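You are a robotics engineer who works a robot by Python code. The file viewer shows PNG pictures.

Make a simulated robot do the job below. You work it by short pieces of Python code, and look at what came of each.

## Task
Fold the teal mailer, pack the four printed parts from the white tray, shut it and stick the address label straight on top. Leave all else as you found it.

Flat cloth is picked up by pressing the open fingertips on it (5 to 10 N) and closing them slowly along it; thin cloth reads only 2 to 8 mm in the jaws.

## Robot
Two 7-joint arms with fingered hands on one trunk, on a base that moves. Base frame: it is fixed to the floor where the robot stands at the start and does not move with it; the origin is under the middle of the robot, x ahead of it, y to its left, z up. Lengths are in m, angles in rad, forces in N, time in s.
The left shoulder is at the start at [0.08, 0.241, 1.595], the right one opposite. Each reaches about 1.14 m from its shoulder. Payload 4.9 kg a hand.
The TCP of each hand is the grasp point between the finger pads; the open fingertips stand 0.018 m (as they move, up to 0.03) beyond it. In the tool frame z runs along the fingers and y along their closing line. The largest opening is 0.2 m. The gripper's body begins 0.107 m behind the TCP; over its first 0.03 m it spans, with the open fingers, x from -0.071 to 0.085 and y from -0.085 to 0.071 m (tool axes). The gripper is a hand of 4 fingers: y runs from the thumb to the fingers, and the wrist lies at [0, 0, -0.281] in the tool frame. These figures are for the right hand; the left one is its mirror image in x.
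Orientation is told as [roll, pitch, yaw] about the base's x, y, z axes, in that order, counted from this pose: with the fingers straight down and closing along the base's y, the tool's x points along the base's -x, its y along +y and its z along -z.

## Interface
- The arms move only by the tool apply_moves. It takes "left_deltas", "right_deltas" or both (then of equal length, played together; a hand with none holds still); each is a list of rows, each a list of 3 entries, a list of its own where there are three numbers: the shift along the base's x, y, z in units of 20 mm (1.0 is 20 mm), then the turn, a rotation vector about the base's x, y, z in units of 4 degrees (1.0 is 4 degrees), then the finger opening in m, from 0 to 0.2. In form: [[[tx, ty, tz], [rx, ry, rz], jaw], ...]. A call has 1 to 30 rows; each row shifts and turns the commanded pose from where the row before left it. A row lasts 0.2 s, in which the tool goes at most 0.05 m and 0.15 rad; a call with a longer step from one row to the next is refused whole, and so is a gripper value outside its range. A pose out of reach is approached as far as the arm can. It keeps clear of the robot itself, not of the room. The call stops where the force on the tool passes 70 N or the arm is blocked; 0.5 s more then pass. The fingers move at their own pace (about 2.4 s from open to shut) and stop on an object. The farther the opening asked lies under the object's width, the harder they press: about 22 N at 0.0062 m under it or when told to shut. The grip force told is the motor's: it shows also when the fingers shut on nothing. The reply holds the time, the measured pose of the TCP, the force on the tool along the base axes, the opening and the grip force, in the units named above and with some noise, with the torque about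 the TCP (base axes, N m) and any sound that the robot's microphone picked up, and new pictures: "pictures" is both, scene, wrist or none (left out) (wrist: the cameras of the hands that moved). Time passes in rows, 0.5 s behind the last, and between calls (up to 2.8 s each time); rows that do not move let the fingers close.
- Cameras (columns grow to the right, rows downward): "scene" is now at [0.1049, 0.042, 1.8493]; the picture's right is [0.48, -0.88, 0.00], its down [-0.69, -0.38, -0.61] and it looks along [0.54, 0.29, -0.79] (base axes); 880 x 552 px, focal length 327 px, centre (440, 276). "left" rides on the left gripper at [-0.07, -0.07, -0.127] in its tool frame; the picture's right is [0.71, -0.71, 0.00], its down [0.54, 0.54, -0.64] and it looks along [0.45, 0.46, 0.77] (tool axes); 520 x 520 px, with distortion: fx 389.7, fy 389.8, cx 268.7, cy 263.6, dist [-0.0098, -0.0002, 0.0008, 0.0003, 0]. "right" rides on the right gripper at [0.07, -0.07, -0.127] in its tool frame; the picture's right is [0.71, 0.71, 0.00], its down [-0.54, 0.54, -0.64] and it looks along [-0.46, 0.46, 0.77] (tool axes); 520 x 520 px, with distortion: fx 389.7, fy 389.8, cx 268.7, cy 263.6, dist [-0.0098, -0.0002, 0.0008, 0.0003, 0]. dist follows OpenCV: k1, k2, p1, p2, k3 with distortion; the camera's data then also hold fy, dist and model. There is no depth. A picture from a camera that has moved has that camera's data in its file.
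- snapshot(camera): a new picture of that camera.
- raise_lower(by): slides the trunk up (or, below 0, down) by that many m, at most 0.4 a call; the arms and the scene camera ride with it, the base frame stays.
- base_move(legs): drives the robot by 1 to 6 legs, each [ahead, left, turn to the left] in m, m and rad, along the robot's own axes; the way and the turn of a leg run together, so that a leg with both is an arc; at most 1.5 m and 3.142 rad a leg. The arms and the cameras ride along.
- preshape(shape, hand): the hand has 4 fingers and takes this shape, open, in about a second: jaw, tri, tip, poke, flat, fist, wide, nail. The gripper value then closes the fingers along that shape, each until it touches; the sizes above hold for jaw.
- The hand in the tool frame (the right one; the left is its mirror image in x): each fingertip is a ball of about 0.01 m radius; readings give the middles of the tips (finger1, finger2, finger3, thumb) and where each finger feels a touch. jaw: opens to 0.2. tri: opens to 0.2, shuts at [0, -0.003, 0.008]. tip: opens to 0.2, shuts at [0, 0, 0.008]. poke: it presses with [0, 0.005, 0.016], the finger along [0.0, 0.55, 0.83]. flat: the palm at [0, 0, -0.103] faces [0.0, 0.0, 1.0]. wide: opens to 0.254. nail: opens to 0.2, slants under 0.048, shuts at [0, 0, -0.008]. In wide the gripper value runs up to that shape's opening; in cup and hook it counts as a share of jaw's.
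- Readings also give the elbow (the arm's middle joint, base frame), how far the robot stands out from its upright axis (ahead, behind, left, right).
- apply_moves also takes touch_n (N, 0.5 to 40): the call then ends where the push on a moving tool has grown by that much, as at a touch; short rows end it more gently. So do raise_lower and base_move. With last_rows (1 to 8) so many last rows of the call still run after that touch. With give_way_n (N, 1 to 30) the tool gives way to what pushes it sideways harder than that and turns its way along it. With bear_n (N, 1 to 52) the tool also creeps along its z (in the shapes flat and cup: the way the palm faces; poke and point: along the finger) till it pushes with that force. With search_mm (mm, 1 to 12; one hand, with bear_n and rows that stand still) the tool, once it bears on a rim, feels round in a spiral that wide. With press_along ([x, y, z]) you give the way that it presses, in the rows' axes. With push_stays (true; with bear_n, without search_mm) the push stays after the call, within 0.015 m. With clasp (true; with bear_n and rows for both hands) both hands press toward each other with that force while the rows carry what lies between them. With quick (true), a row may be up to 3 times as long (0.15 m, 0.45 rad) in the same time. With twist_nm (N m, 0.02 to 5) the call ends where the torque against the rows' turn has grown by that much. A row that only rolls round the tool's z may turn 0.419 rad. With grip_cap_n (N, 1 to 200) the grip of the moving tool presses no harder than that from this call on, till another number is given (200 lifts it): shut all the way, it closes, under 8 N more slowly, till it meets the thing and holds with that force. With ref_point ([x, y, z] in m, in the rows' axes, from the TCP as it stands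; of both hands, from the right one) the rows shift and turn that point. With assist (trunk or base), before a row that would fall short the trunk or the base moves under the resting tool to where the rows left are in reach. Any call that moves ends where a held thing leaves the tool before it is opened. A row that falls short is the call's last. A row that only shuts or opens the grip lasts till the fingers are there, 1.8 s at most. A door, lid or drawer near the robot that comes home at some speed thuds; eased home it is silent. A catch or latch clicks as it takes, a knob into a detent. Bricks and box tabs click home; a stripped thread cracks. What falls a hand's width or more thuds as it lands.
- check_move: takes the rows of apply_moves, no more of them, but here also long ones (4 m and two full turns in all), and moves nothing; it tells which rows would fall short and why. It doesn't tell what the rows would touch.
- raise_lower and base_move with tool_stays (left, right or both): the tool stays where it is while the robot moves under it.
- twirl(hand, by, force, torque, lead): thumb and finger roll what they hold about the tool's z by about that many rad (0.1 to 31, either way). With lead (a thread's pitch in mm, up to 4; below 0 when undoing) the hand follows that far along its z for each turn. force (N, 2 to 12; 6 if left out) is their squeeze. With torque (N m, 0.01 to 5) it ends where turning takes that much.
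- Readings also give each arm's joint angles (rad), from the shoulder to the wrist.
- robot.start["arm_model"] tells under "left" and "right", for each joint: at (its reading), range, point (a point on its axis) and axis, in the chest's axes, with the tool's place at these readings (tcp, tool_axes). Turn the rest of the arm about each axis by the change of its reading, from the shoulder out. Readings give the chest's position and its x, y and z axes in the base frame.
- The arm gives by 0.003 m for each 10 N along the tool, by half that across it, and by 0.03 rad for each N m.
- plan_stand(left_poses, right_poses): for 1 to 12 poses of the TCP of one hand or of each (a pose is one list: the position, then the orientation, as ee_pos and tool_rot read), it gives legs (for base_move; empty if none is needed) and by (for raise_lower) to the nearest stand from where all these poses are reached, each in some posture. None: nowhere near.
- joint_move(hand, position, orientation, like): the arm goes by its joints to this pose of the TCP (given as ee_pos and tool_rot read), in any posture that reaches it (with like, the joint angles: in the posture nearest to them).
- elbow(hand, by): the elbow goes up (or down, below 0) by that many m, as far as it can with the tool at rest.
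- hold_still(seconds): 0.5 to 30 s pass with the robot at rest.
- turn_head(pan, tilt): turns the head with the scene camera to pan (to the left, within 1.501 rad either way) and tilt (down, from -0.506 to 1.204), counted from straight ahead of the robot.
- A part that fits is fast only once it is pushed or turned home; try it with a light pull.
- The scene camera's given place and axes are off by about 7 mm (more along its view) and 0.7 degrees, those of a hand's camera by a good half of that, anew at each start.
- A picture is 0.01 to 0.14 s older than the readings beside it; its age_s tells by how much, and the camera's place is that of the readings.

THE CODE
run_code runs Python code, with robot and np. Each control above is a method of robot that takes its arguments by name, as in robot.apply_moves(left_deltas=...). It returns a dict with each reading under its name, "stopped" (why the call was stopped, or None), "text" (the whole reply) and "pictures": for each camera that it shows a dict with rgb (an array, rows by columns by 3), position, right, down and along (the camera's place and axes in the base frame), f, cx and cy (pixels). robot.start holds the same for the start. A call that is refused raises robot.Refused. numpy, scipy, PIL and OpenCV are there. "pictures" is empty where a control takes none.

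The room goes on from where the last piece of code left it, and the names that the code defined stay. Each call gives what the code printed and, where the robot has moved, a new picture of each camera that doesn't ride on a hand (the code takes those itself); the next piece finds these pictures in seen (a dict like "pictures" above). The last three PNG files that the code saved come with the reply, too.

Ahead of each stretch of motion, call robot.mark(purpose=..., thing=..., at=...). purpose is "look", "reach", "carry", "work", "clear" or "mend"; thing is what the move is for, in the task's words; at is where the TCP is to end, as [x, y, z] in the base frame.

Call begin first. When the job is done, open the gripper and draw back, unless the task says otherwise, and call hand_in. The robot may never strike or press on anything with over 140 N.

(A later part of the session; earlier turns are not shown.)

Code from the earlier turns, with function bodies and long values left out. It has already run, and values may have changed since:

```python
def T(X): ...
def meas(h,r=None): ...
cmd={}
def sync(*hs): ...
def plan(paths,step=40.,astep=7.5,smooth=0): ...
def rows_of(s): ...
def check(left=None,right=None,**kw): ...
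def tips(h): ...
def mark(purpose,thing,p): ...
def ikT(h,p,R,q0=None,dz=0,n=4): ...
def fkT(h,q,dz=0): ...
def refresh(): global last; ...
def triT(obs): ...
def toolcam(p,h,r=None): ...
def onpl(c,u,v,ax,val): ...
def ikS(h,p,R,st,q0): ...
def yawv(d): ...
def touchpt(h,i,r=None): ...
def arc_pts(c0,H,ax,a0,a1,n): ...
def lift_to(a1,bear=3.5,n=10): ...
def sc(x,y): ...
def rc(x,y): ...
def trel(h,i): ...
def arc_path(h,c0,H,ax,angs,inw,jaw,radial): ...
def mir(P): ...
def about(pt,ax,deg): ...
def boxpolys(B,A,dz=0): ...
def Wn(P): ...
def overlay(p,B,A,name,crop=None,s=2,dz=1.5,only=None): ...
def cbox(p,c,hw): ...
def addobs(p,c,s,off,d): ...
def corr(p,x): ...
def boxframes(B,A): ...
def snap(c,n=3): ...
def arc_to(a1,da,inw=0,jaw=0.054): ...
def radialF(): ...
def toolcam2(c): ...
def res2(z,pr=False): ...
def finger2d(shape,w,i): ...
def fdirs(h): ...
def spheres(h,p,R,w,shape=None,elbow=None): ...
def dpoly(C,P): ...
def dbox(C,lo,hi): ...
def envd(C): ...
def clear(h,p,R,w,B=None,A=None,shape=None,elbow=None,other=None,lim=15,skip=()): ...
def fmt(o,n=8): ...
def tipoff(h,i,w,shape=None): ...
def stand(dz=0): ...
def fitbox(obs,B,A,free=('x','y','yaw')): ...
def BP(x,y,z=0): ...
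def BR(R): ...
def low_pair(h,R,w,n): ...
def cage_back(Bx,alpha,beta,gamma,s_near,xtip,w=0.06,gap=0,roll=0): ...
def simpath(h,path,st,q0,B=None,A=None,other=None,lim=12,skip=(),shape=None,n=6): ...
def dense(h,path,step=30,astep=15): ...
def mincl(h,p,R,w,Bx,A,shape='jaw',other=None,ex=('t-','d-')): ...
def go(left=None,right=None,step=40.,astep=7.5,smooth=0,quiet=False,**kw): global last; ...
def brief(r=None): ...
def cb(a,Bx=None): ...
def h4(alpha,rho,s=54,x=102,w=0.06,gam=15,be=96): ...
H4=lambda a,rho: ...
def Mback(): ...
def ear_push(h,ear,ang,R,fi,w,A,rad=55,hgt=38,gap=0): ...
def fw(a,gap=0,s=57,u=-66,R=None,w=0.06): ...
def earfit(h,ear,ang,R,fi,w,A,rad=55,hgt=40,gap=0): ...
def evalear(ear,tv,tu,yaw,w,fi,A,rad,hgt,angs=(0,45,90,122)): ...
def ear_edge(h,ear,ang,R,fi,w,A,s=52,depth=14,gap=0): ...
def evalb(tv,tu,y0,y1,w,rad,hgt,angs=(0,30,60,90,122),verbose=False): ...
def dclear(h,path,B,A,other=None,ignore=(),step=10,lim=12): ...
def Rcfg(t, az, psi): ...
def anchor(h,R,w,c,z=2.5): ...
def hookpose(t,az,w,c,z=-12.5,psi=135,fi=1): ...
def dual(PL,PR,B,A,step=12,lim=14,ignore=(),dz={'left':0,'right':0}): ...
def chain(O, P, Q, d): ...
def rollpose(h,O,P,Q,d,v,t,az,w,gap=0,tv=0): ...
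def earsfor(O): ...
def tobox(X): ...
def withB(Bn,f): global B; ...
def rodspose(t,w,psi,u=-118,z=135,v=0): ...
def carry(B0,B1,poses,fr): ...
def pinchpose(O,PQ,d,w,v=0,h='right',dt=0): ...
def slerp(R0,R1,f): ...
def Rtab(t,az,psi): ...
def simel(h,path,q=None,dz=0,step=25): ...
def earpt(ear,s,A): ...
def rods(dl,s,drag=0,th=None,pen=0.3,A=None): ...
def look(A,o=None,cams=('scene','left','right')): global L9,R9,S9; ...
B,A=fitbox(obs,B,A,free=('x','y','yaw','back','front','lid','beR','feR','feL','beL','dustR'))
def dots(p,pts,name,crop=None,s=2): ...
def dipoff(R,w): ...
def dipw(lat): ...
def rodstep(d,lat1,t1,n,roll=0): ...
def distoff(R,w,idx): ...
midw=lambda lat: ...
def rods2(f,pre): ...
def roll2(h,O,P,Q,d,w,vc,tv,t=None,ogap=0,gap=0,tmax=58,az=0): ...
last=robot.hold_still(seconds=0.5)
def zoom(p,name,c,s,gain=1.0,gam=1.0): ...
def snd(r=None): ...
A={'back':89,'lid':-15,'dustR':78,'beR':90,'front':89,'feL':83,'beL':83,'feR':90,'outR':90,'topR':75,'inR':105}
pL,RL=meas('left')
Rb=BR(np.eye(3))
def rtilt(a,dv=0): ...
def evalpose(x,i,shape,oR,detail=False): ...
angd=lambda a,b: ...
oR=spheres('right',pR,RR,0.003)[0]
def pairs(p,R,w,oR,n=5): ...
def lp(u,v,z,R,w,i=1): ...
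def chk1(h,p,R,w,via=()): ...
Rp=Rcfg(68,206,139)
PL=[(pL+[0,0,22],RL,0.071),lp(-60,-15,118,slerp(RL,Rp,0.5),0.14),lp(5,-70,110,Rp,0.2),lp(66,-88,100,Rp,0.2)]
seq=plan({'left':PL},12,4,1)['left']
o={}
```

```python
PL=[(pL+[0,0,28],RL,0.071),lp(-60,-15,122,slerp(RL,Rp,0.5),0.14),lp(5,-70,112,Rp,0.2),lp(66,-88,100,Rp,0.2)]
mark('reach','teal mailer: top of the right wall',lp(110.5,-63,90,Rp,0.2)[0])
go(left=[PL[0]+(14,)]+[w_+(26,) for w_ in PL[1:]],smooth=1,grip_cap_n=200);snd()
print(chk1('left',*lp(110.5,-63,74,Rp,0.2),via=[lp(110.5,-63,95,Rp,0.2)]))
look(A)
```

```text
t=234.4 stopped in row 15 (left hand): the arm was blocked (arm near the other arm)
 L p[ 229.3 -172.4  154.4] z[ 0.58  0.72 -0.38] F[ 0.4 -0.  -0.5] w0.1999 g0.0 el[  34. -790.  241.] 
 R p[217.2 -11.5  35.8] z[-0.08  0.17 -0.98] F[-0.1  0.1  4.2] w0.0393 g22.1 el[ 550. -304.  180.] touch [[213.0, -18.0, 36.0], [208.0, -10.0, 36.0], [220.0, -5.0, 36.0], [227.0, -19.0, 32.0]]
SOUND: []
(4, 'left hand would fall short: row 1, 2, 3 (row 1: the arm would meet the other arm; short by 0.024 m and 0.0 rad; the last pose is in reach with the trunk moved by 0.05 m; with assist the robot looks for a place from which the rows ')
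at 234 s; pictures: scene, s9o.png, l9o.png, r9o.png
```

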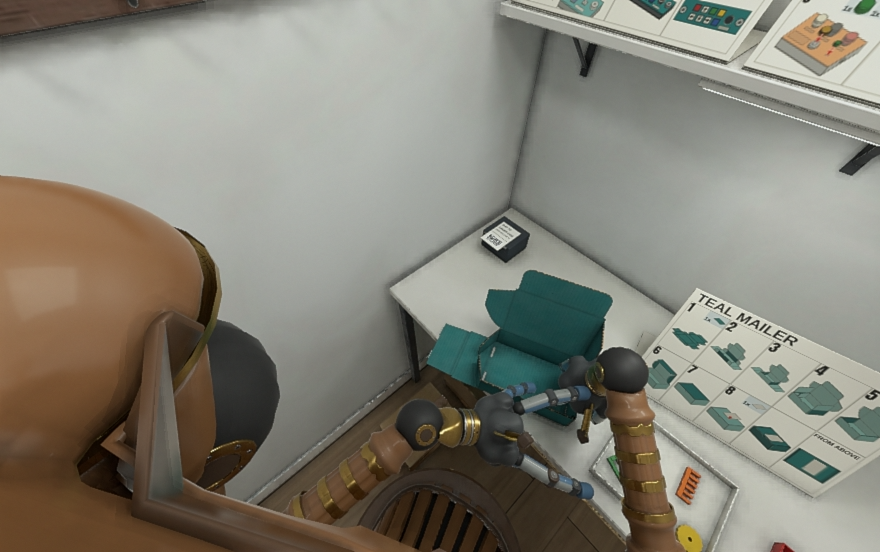

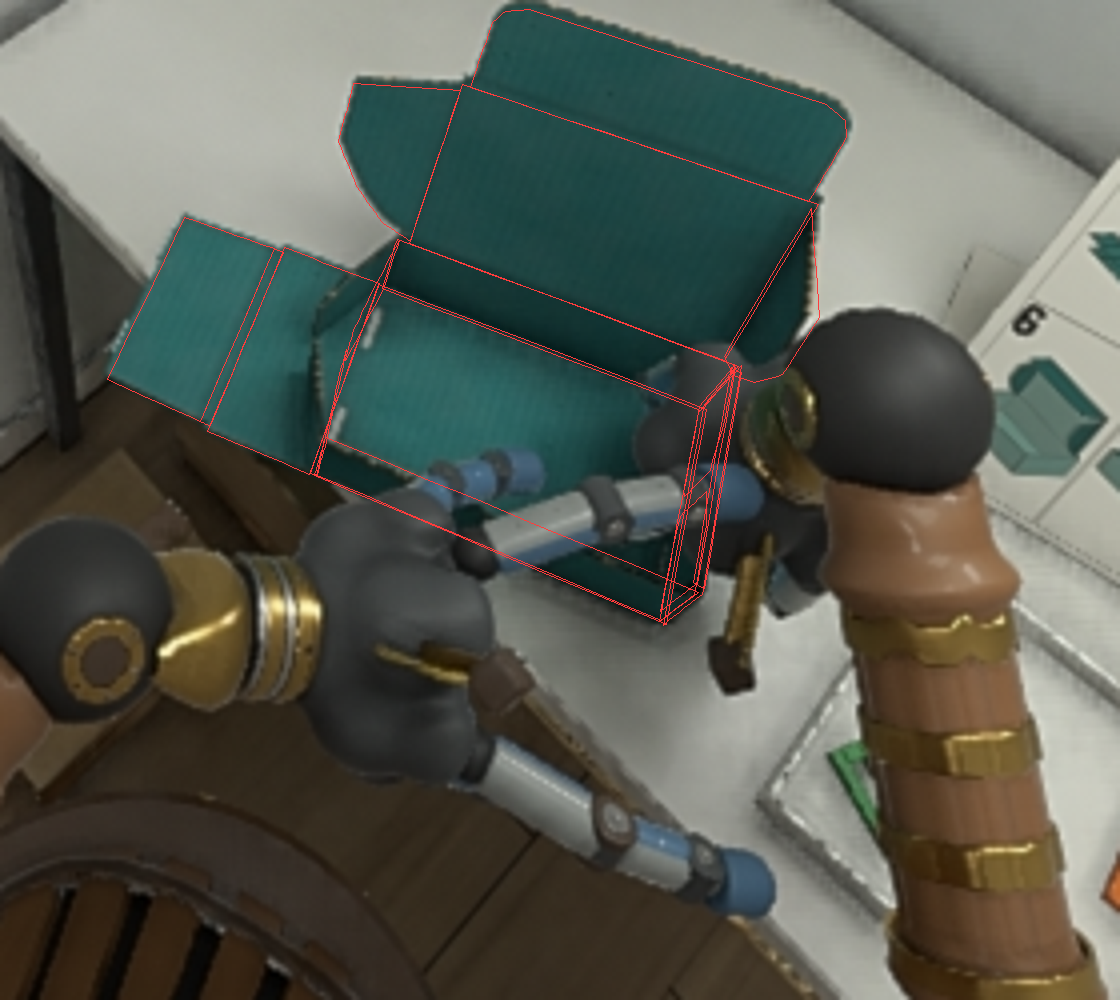

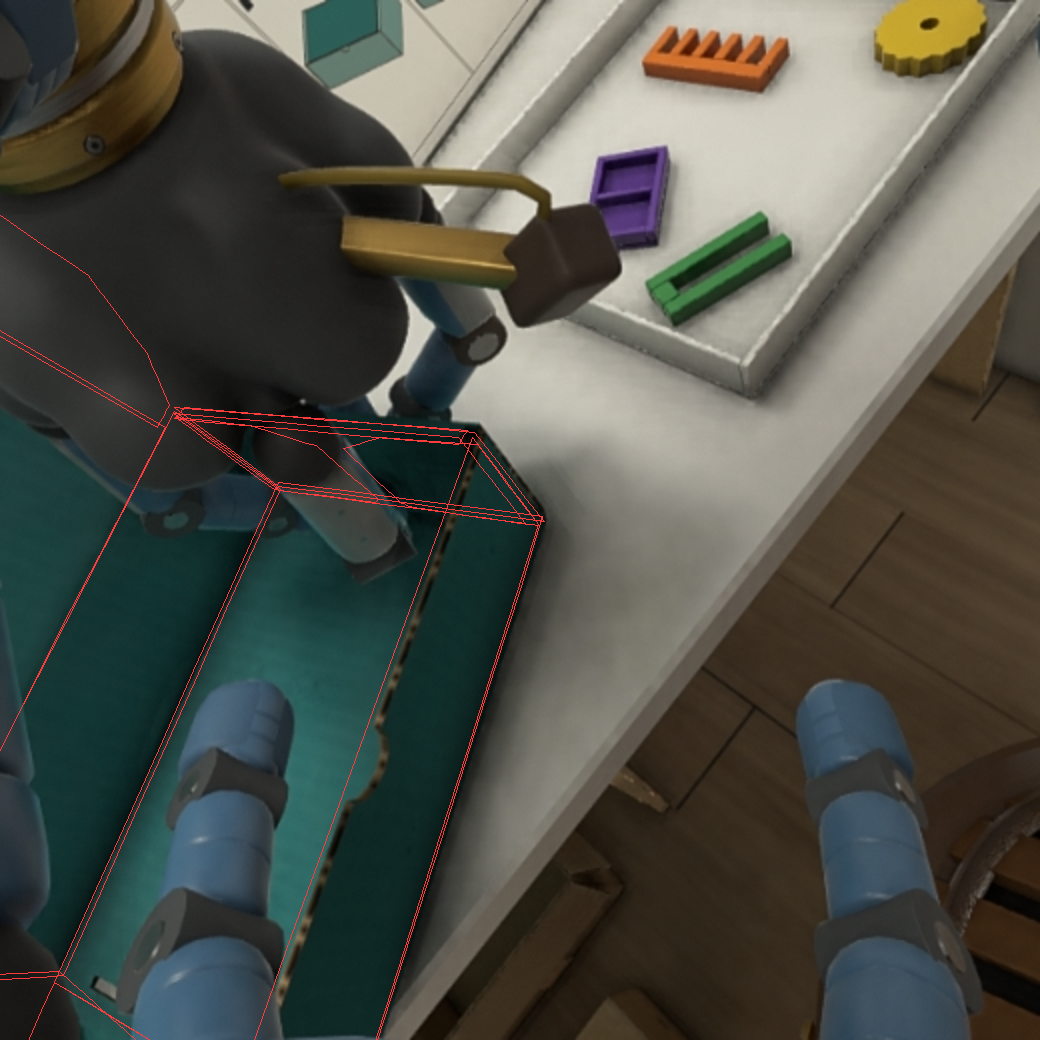

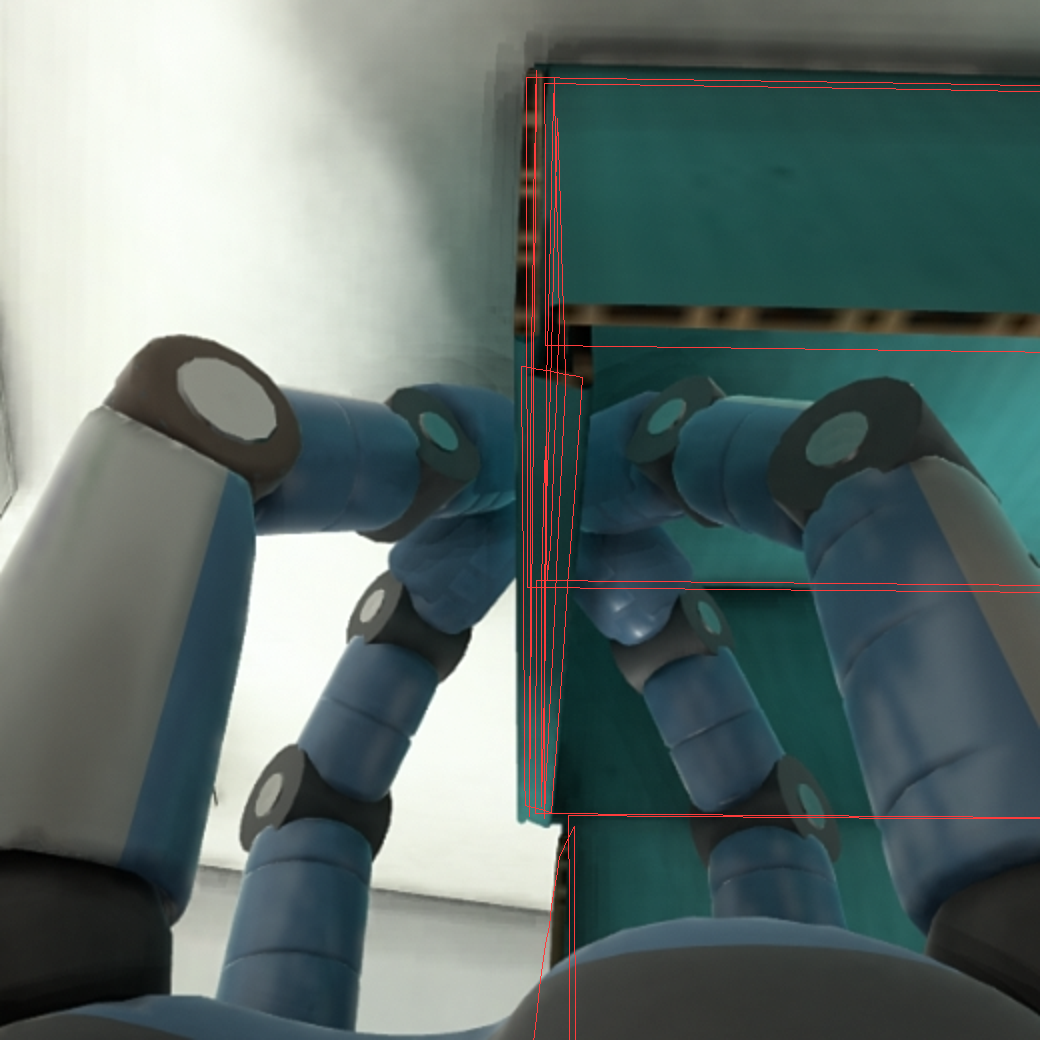

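```python
sync('left','right');cmd['right'][2]=0.0;cmd['left'][2]=0.2
pR,RR=meas('right');oR=spheres('right',pR,RR,0.003)[0];pL,RL=meas('left')
print(pairs(pL,RL,0.2,oR),[tobox(pL+RL@tipoff('left',i,0.2)).round() for i in range(4)])
for t,az,psi in ((68,206,130),(62,205,122),(55,205,118),(50,205,112),(45,205,108),(50,200,105),(55,198,108),(60,198,114),(45,212,118),(40,205,100)):
    R=Rcfg(t,az,psi);via=[lp(30,-84,108,R,0.2),lp(66,-88,100,R,0.2),lp(110.5,-64,94,R,0.2)];f=lp(110.5,-64,78,R,0.2)
    c=clear('left',*f,B,A,lim=20);c={k:x for k,x in c.items() if not k.startswith('f2t') and not k.startswith('f2d')}
    n,tx=chk1('left',*f,via=via);print((t,az,psi),n,tx[:125],'|',pairs(*via[-1],oR,3),'|',fmt(c,2))
```

```text
f1t~neck:14 f1t~wrist:22 f1d~neck:25 f1d~wrist:28 f1m~wrist:34 [array([ 77., -92., 245.]), array([  2., -64., 111.]), array([  46., -203.,   58.]), array([ 120., -231.,  191.])]
(68, 206, 130) 6 left hand would fall short: row 3, 4, 5 (row 3: the arm would meet the other arm; short by 0.036 m and 0.0 rad; the last pose | f2m~f1p:7 f2d~f1p:8 f2t~f1p:11 | f2m-front:3 f3t-table:4
(62, 205, 122) 7 left hand would fall short: row 4, 5, 6 (row 4: the arm would meet the other arm; short by 0.025 m and 0.0 rad; another postu | f2m~f1p:7 f2d~f1p:8 f2m~palm:10 | f2m-front:5 f2m-inR:9
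(55, 205, 118) 8 left hand would fall short: row 5, 6, 7 (row 5: the arm would meet the other arm; short by 0.011 m and 0.0 rad; another postu | f2m~palm:6 f2m~f1p:6 f2d~f1p:8 | f2m-front:7 f2m-inR:10
(50, 205, 112) 9 left hand would fall short: row 7, 8 (row 7: the arm would meet the other arm; short by 0.012 m and 0.0 rad; another posture  | f2m~palm:3 f2m~f1p:6 f2p~palm:7 | f2m-front:8 f2m-inR:10
(45, 205, 108) 10 left hand would fall short: row 9 (row 9: the arm would meet the other arm; short by 0.025 m and 0.0 rad; another posture of  | f2m~palm:0 f2p~palm:3 f2m~f1p:6 | f2m-front:9 f2m-inR:11
(50, 200, 105) 9 left hand would fall short: row 8 (row 8: the arm would meet the other arm; short by 0.012 m and 0.0 rad; another posture of  | f2m~palm:5 f2m~f1p:5 f2d~f1p:7 | f2m-front:8 f2m-inR:11
(55, 198, 108) 9 left hand would fall short: row 7, 8 (row 7: the arm would meet the other arm; short by 0.013 m and 0.0 rad; another posture  | f2m~f1p:4 f2d~f1p:6 f2m~palm:7 | f2m-front:7 f2m-inR:10
(60, 198, 114) 8 left hand would fall short: row 5, 6, 7 (row 5: the arm would meet the other arm; short by 0.013 m and 0.0 rad; another postu | f2m~f1p:4 f2d~f1p:6 f2m~palm:10 | f2m-front:5 f2m-inR:10
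(45, 212, 118) 9 left hand would fall short: row 7, 8 (row 7: the arm would meet the other arm; short by 0.025 m and 0.0 rad; the last pose is | f2m~palm:-2 f2p~palm:1 f2p~cam:4 | f2m-front:10 f2m-inR:10
(40, 205, 100) 11 every row is in reach | f2m~palm:-2 f2p~palm:1 f2m~f1p:6 | f2m-front:10 f2m-inR:11
at 234 s; pictures: scene
```

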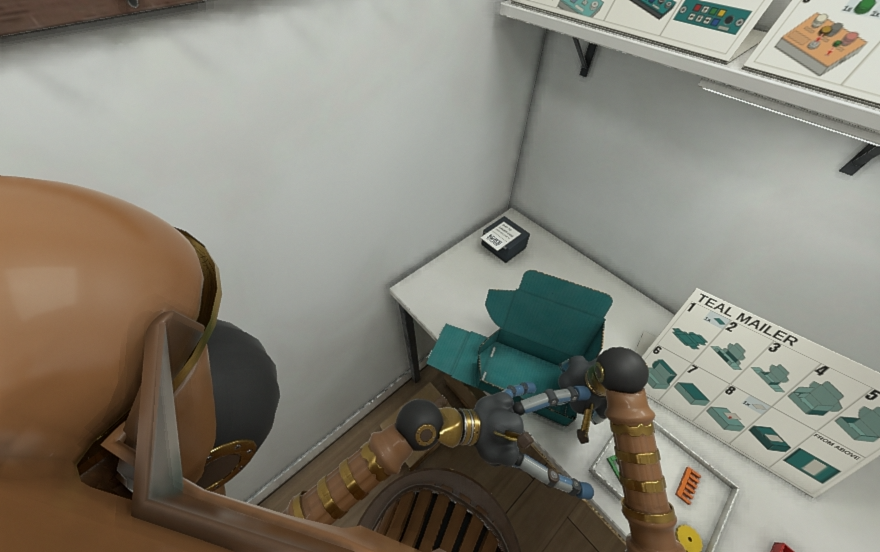

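```python
pinch=pR.copy()
def chk2(PL,PR):
    seq=plan({'left':PL,'right':PR},40,7.5)
    r=robot.check_move(left_deltas=rows_of(seq['left']),right_deltas=rows_of(seq['right']));return len(seq['left'])-1,r['text'].split('\n')[0][:130]
for a,dv in ((0,-8),(6,-8),(0,-11)):
    pr,Rr=rtilt(a,dv);o2=spheres('right',pr,Rr,0.003)[0];print('RIGHT',a,dv,(Rb.T@Rr[:,2]).round(2),fmt(clear('right',pr,Rr,0.003,B,A,skip=('inR','outR','feR','beR','topR'))))
    for t,az,psi in ((62,205,122),(55,205,118),(50,205,112),(45,205,106),(40,205,100)):
        R=Rcfg(t,az,psi);via=[lp(30,-80,108,R,0.2),lp(66,-82,100,R,0.2),lp(110.5,-62,93,R,0.2)];f=lp(110.5,-62,78,R,0.2)
        n,tx=chk2(via+[f],[(pr,Rr,0.0)]+[(None,)]*3);print('  ',(t,az,psi),n,tx[:95],'|',pairs(*via[-1],o2,3))
```

```text
RIGHT 0 -8 [ 0.    0.05 -1.  ] palm-dustR:-29 f1t-base:14 f4t-base:15 f2t-base:15
   (62, 205, 122) 7 every row is in reach | f2m~f1p:14 f2d~f1p:14 f2t~f1p:15
   (55, 205, 118) 8 every row is in reach | f2m~f1p:14 f2d~f1p:15 f2t~f1p:15
   (50, 205, 112) 9 every row is in reach | f2m~f1p:14 f2d~f1p:15 f2t~f1p:16
   (45, 205, 106) 10 left hand would fall short: row 6 (row 6: the arm would meet the other arm; short by 0.01 m and | f2p~cam:13 f2m~palm:14 f2m~f1p:14
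   (40, 205, 100) 11 left hand would fall short: row 8, 9, 10 (row 8: the arm would meet the other arm; short by 0.0 | f2p~cam:10 f2m~palm:11 f2m~cam:12
RIGHT 6 -8 [-0.1   0.05 -0.99] palm-dustR:-20 f4t-base:14 f3t-base:14 f1t-base:15 f2p-dustR:15
   (62, 205, 122) 7 left hand would fall short: row 4, 5, 6 (row 4: the arm would meet the other arm; short by 0.03 | f2d~f1p:11 f2t~f1p:11 f2m~f1p:12
   (55, 205, 118) 8 left hand would fall short: row 5, 6, 7 (row 5: the arm would meet the other arm; short by 0.03 | f2d~f1p:11 f2t~f1p:11 f2m~f1p:12
   (50, 205, 112) 9 left hand would fall short: row 6, 7, 8 (row 6: the arm would meet the other arm; short by 0.02 | f2d~f1p:11 f2t~f1p:11 f2m~f1p:11
   (45, 205, 106) 10 left hand would fall short: row 7, 8, 9 (row 7: the arm would meet the other arm; short by 0.01 | f2d~f1p:11 f2t~f1p:11 f2m~f1p:11
   (40, 205, 100) 11 left hand would fall short: row 9, 10 (row 9: the arm would meet the other arm; short by 0.015  | f2d~f1p:11 f2m~f1p:11 f2t~f1p:11
RIGHT 0 -11 [ 0.  0. -1.] palm-dustR:-30 neck-dustR:11 f1t-base:14 f2t-base:14 f4t-base:15 f3t-base:15
   (62, 205, 122) 7 left hand would fall short: row 4, 5, 6 (row 4: the arm would meet the other arm; short by 0.02 | f2d~f1p:17 f2t~f1p:17 f2m~f1p:18
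   (55, 205, 118) 8 left hand would fall short: row 2, 3 (row 2: the arm would meet the other arm; short by 0.003 m | f2d~f1p:17 f2t~f1p:18 f2m~f1p:18
   (50, 205, 112) 9 every row is in reach | f2d~f1p:17 f2t~f1p:18 f2m~f1p:18
   (45, 205, 106) 10 every row is in reach | f2p~cam:15 f2m~cam:16 f2d~f1p:18
   (40, 205, 100) 11 every row is in reach | f2p~cam:12 f2m~cam:14 f2m~palm:17
at 234 s; pictures: scene
```

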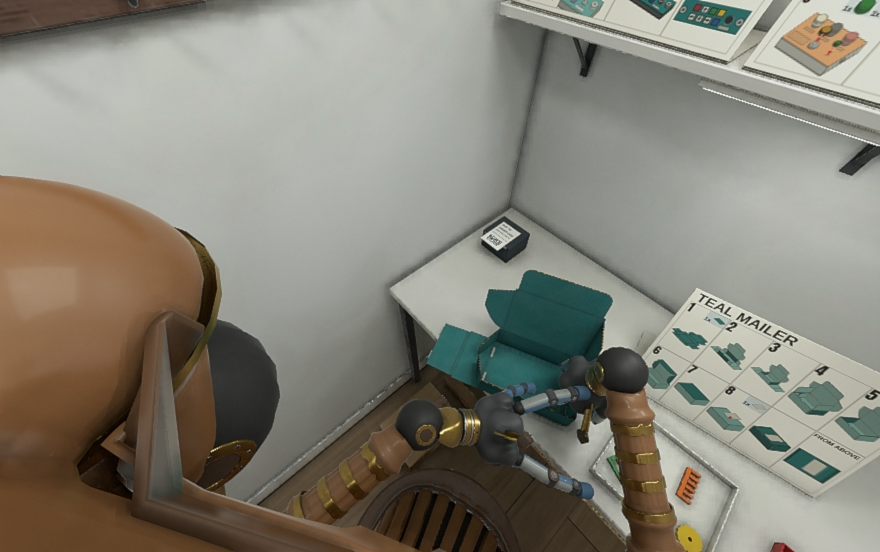

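```python
pr,Rr=rtilt(0,-8);Rp=Rcfg(52,205,114)
via=[lp(30,-80,108,Rp,0.2),lp(66,-80,100,Rp,0.2),lp(110,-62,94,Rp,0.2)]
PRr=[(pr,Rr,0.0),(None,),(None,)]
seq=plan({'left':via+[lp(110,-62,74,Rp,0.2)],'right':PRr+[(pr-[0,0,8],)]},18,5)
r=robot.check_move(left_deltas=rows_of(seq['left']),right_deltas=rows_of(seq['right']));print(r['text'][:300])
if r['text'].startswith('every'):
    mark('reach','teal mailer: top of the right wall',via[-1][0])
    go(left=via,right=PRr,step=20,astep=6);snd()
    look(A)
```

```text
every row is in reach
left fingertips at the last pose, as now bent (base frame): [[0.71, 0.052, 1.008], [0.692, 0.18, 0.923], [0.587, 0.109, 0.836], [0.603, -0.02, 0.92]]
right fingertips at the last pose, as now bent (base frame): [[0.726, 0.223, 0.875], [0.738, 0.234, 0.877], [0.752, 0.214, 0.876
t=236.7 stopped in row 7 (left hand): the arm was blocked (arm near the other arm);
 L p[ 260.3 -190.5  111.4] z[ 0.5   0.61 -0.61] F[-0.1 -0.2  0.8] w0.1999 g0.1 el[  27. -765.  227.] 
 R p[215.8 -11.3  37.3] z[-0.03  0.06 -1.  ] F[ 0.1  1.2 -0.5] w0.0393 g21.8 el[ 514. -289.  176.] touch [[212.0, -18.0, 37.0], [207.0, -10.0, 38.0], [218.0, -5.0, 38.0], [226.0, -19.0, 36.0]]
SOUND: []
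at 237 s; pictures: scene, s9o.png, l9o.png, r9o.png
```

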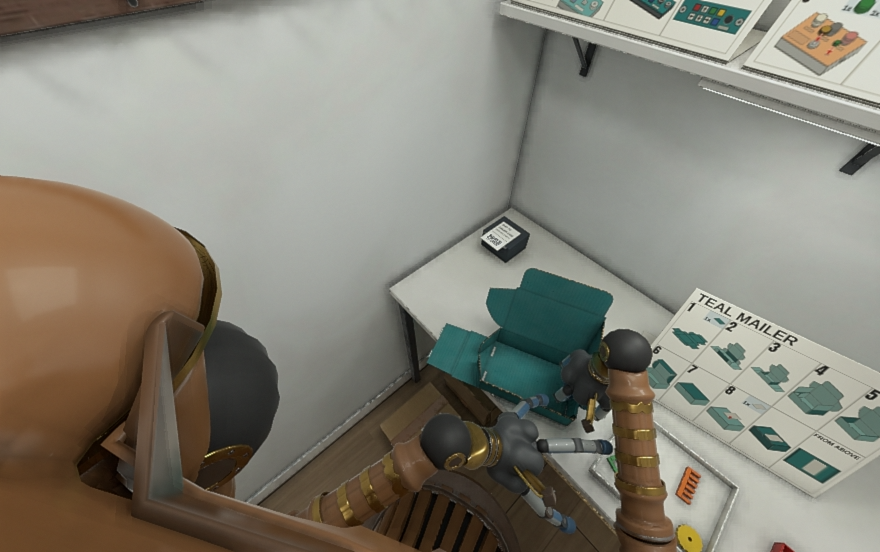

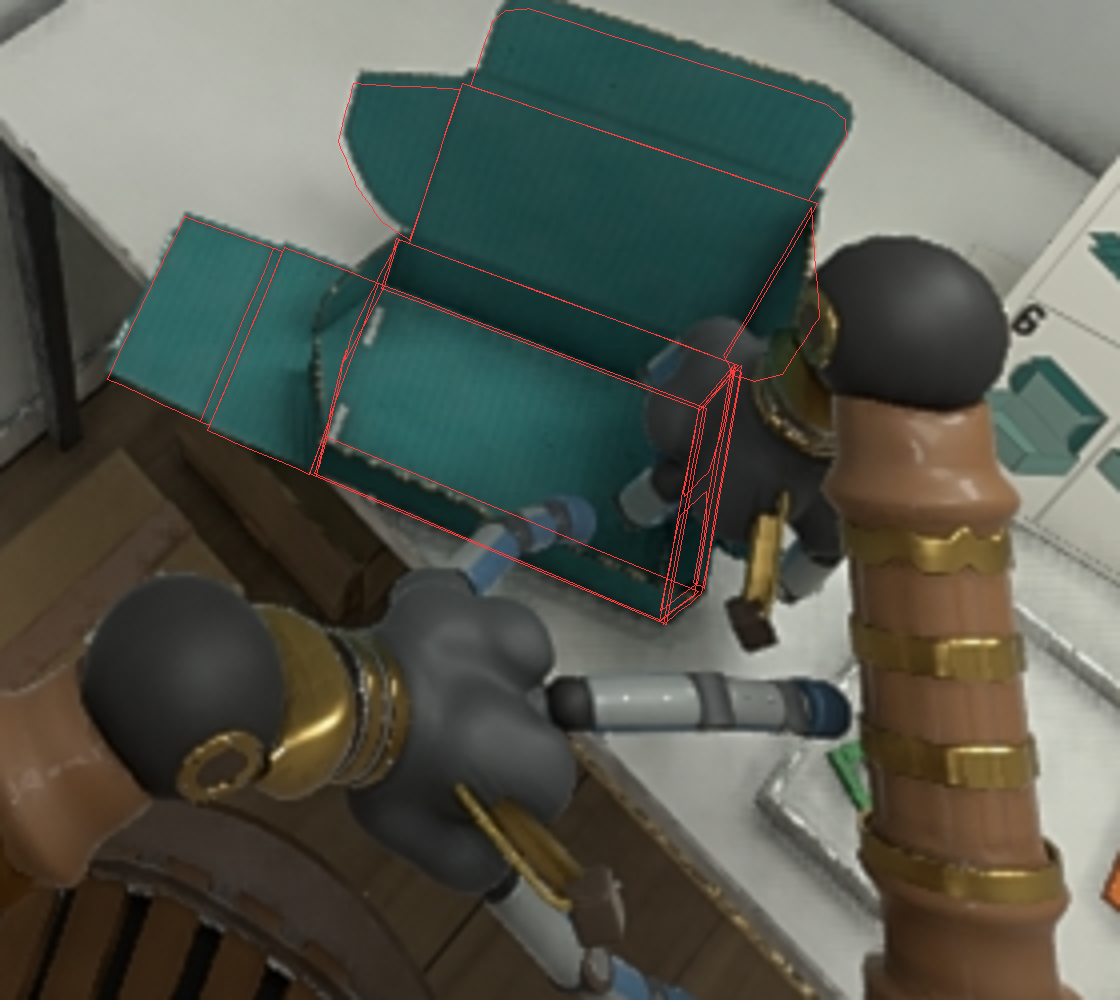

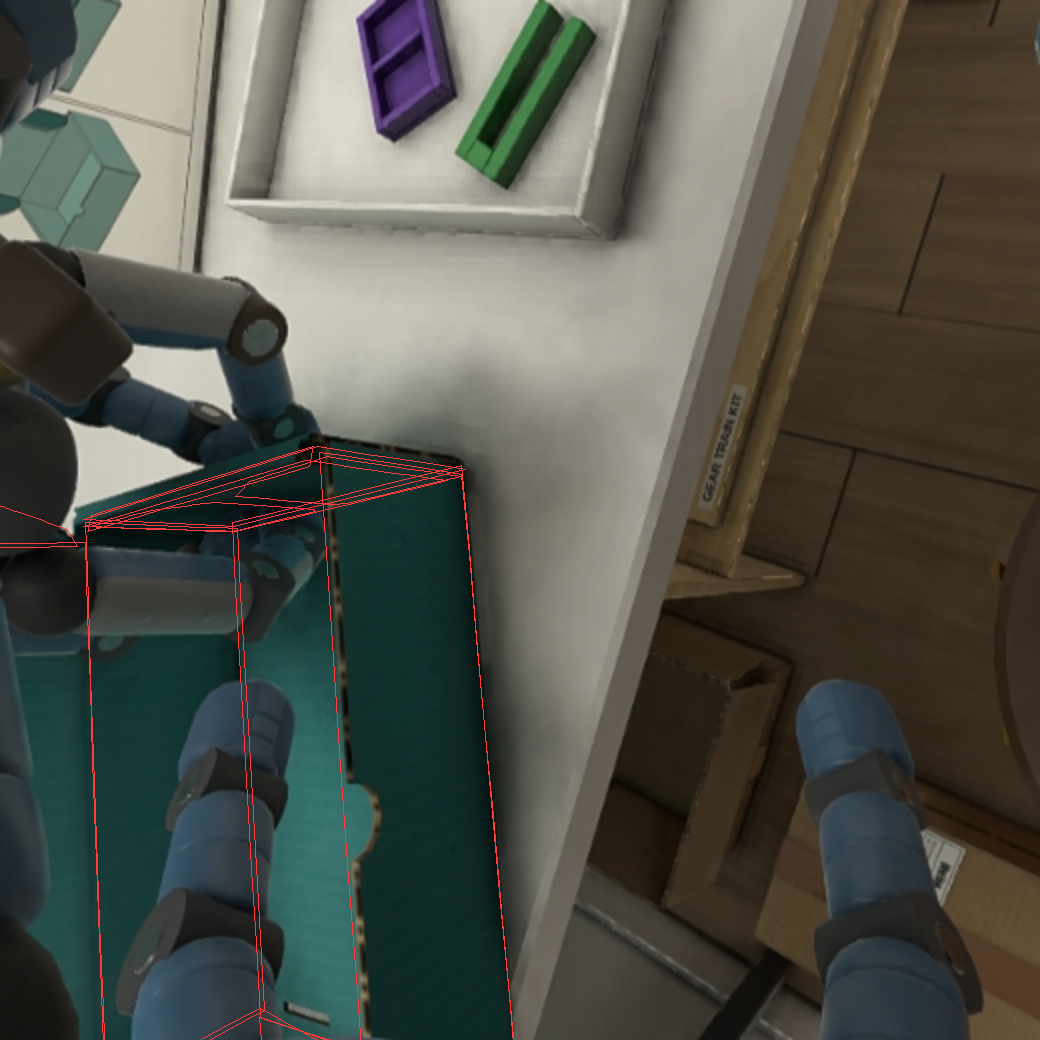

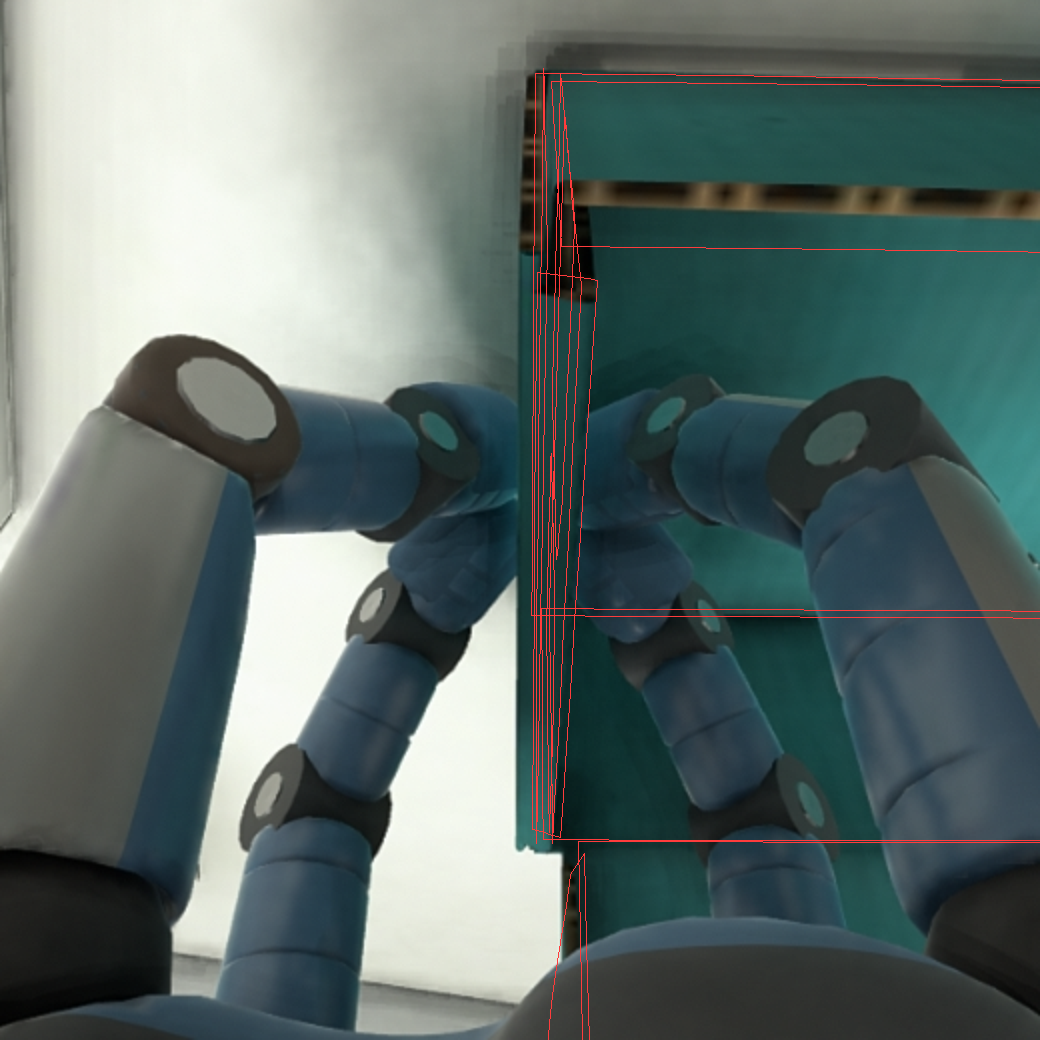

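```python
cmd['right'][2]=0.0;cmd['left'][2]=0.2
mark('reach','teal mailer: top of the right wall',via[-1][0])
last=robot.elbow(hand='right',by=0.12);brief();print(last['right_joint angles'])
sync('left','right');cmd['right'][2]=0.0;cmd['left'][2]=0.2
def foregap(h,X,r=None):
    r=r or last;p,R=meas(h,r);a=p+R@[0,0,-281];b=T(r[h+'_elbow'])*1000;t=np.clip((X-a)@(b-a)/((b-a)@(b-a)),0,1);return np.linalg.norm(X-a-t*(b-a))
pL,RL=meas('left')
for wp in [(pL,RL,0.2)]+via[1:]: print([round(foregap('right',wp[0]+wp[1]@tipoff('left',i,0.2))) for i in (0,3)])
print(chk1('left',*lp(110,-62,76,Rp,0.2),via=via[1:]))
```

```text
t=237.7 
 L p[ 260.5 -190.2  111.5] z[ 0.5   0.61 -0.62] F[ 0.1  0.9 -0.2] w0.1999 g0.0 el[  27. -765.  227.] 
 R p[215.5 -11.5  37. ] z[-0.03  0.06 -1.  ] F[ 0.2 -0.3  1.5] w0.0394 g22.1 el[ 533. -273.  177.] touch [[211.0, -19.0, 38.0], [207.0, -11.0, 37.0], [219.0, -5.0, 37.0], [226.0, -19.0, 35.0]]
[-1.854, -0.25, 1.412, 2.058, 0.243, -1.941, -0.328]
[79, 156]
[76, 143]
[91, 130]
(4, 'left hand would fall short: row 2, 3 (row 2: the arm would meet the other arm; short by 0.024 m and 0.0 rad; another posture of the arm reaches the last pose; with assist the robot looks for a place from which the rows are in reac')
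at 238 s; pictures: scene
```

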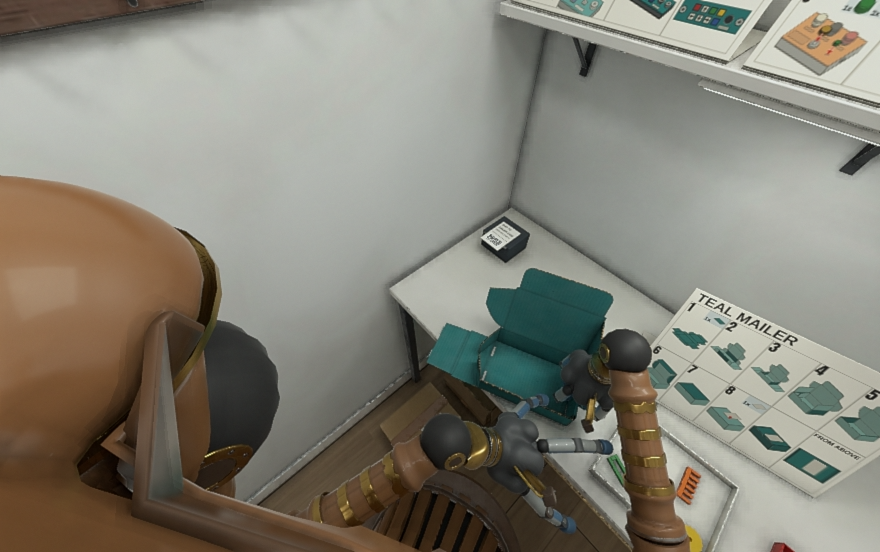

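```python
pR,RR=meas('right');oR=spheres('right',pR,RR,0.003)[0]
print(tobox(pL+RL@tipoff('left',1,0.2)))
res=[]
for t in (36,42,48,54):
  for az in (195,205,215):
    for dpsi in (-112,-104,-96):
      for w in (0.2,0.17):
        psi=az+dpsi;R=Rcfg(t,az,psi);path=[lp(72,-76,97,R,w),lp(110,-62,92,R,w),lp(110,-62,78,R,w)]
        seq=plan({'left':path},10,4)['left'];g=[min(foregap('right',s_[0]+s_[1]@tipoff('left',i,w)) for i in (0,3)) for s_ in seq[2:]]
        c={}
        for s_ in path:
            for k,v in clear('left',*s_,B,A,None,None,oR,lim=30).items():
                if not(k[:3] in('f2t','f2d') and 'hand' not in k): c[k]=min(c.get(k,99),v)
        res.append((min(g),min(c.values()),t,az,psi,w,fmt(c,3)))
for r in sorted(res,key=lambda r:-min(r[0]-76,r[1]*1.5))[:14]: print(np.round(r[:6],2).tolist(),r[6])
```

```text
[ 35.3389 -78.1648 107.3135]
[97.73, 8.99, 42.0, 205.0, 109.0, 0.17] f2m-hand:9 f2p-hand:9 f3t-table:11
[89.3, 8.09, 42.0, 215.0, 103.0, 0.2] f2p-hand:8 f2m-front:9 f2m-inR:10
[87.67, 9.45, 42.0, 205.0, 93.0, 0.2] f2m-front:9 f2m-inR:11 f2m-topR:11
[88.12, 7.54, 48.0, 215.0, 103.0, 0.2] f2m-front:8 f3t-table:9 f2m-inR:9
[86.98, 7.47, 48.0, 205.0, 93.0, 0.2] f2m-front:7 f3t-table:8 f2m-inR:10
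[86.9, 8.96, 36.0, 205.0, 93.0, 0.2] f2p-hand:9 f2m-hand:10 f2m-inR:11
[86.35, 9.75, 42.0, 195.0, 83.0, 0.2] f2m-front:10 f2m-hand:11 f3t-table:11
[86.02, 7.98, 48.0, 205.0, 101.0, 0.2] f2m-front:8 f2m-inR:10 f2m-topR:10
[85.79, 10.0, 36.0, 195.0, 83.0, 0.2] f2m-hand:10 f2m-front:12 f2p-hand:12
[85.72, 9.91, 42.0, 205.0, 101.0, 0.2] f2m-front:10 f2m-inR:11 f2m-topR:11
[85.39, 10.2, 42.0, 195.0, 91.0, 0.2] f2m-front:10 f2m-hand:11 f2m-inR:11
[96.5, 6.15, 42.0, 215.0, 119.0, 0.17] f2p-hand:6 f3t-table:7 f2m-hand:9
[85.12, 8.42, 36.0, 195.0, 91.0, 0.2] f2m-hand:8 f2p-hand:10 f2m-inR:12
[97.15, 6.03, 42.0, 195.0, 99.0, 0.17] f2m-hand:6 f2d-hand:10 f2p-hand:10
at 238 s; pictures: none, as the robot has not moved
```

```python
wq=0.183;Rp=Rcfg(42,205,104)
via=[lp(72,-76,98,Rp,wq),lp(110,-62,93,Rp,wq)]
print(fmt(clear('left',*lp(110,-62,72,Rp,wq),B,A,None,None,oR,lim=20),12))
mark('reach','teal mailer: top of the right wall',via[-1][0])
go(left=via,step=14,astep=4);snd()
look(A)
```

```text
f2t-inR:-11 f2t-topR:-10 f2t-feR:-9 f2t-outR:-7 f2d-inR:-4 f2d-topR:-4 f2t-front:-1 f2d-front:0 f2d-feR:2 f2d-outR:2 f2m-front:5 f2m-inR:6
  NOTE {'left hand out of reach, approached as far as the arm can': 'row 7 (row 7: the arm would meet the other arm; short by 0.01 m and 0.0 rad)'}
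t=239.6 
 L p[ 299.  -152.5   87.1] z[ 0.43  0.52 -0.74] F[-0.3  0.4 -0.2] w0.1820 g0.0 el[  34. -675.  184.] 
 R p[215.7 -11.5  36.8] z[-0.03  0.06 -1.  ] F[-0.4 -0.1  0.7] w0.0389 g21.9 el[ 533. -273.  177.] touch [[211.0, -18.0, 36.0], [208.0, -11.0, 38.0], [219.0, -4.0, 38.0], [225.0, -19.0, 35.0]]
  ! left off cmd by [-6.1 -6.1  1. ] deg 0.4
SOUND: []
at 240 s; pictures: scene, s9o.png, l9o.png, r9o.png
```

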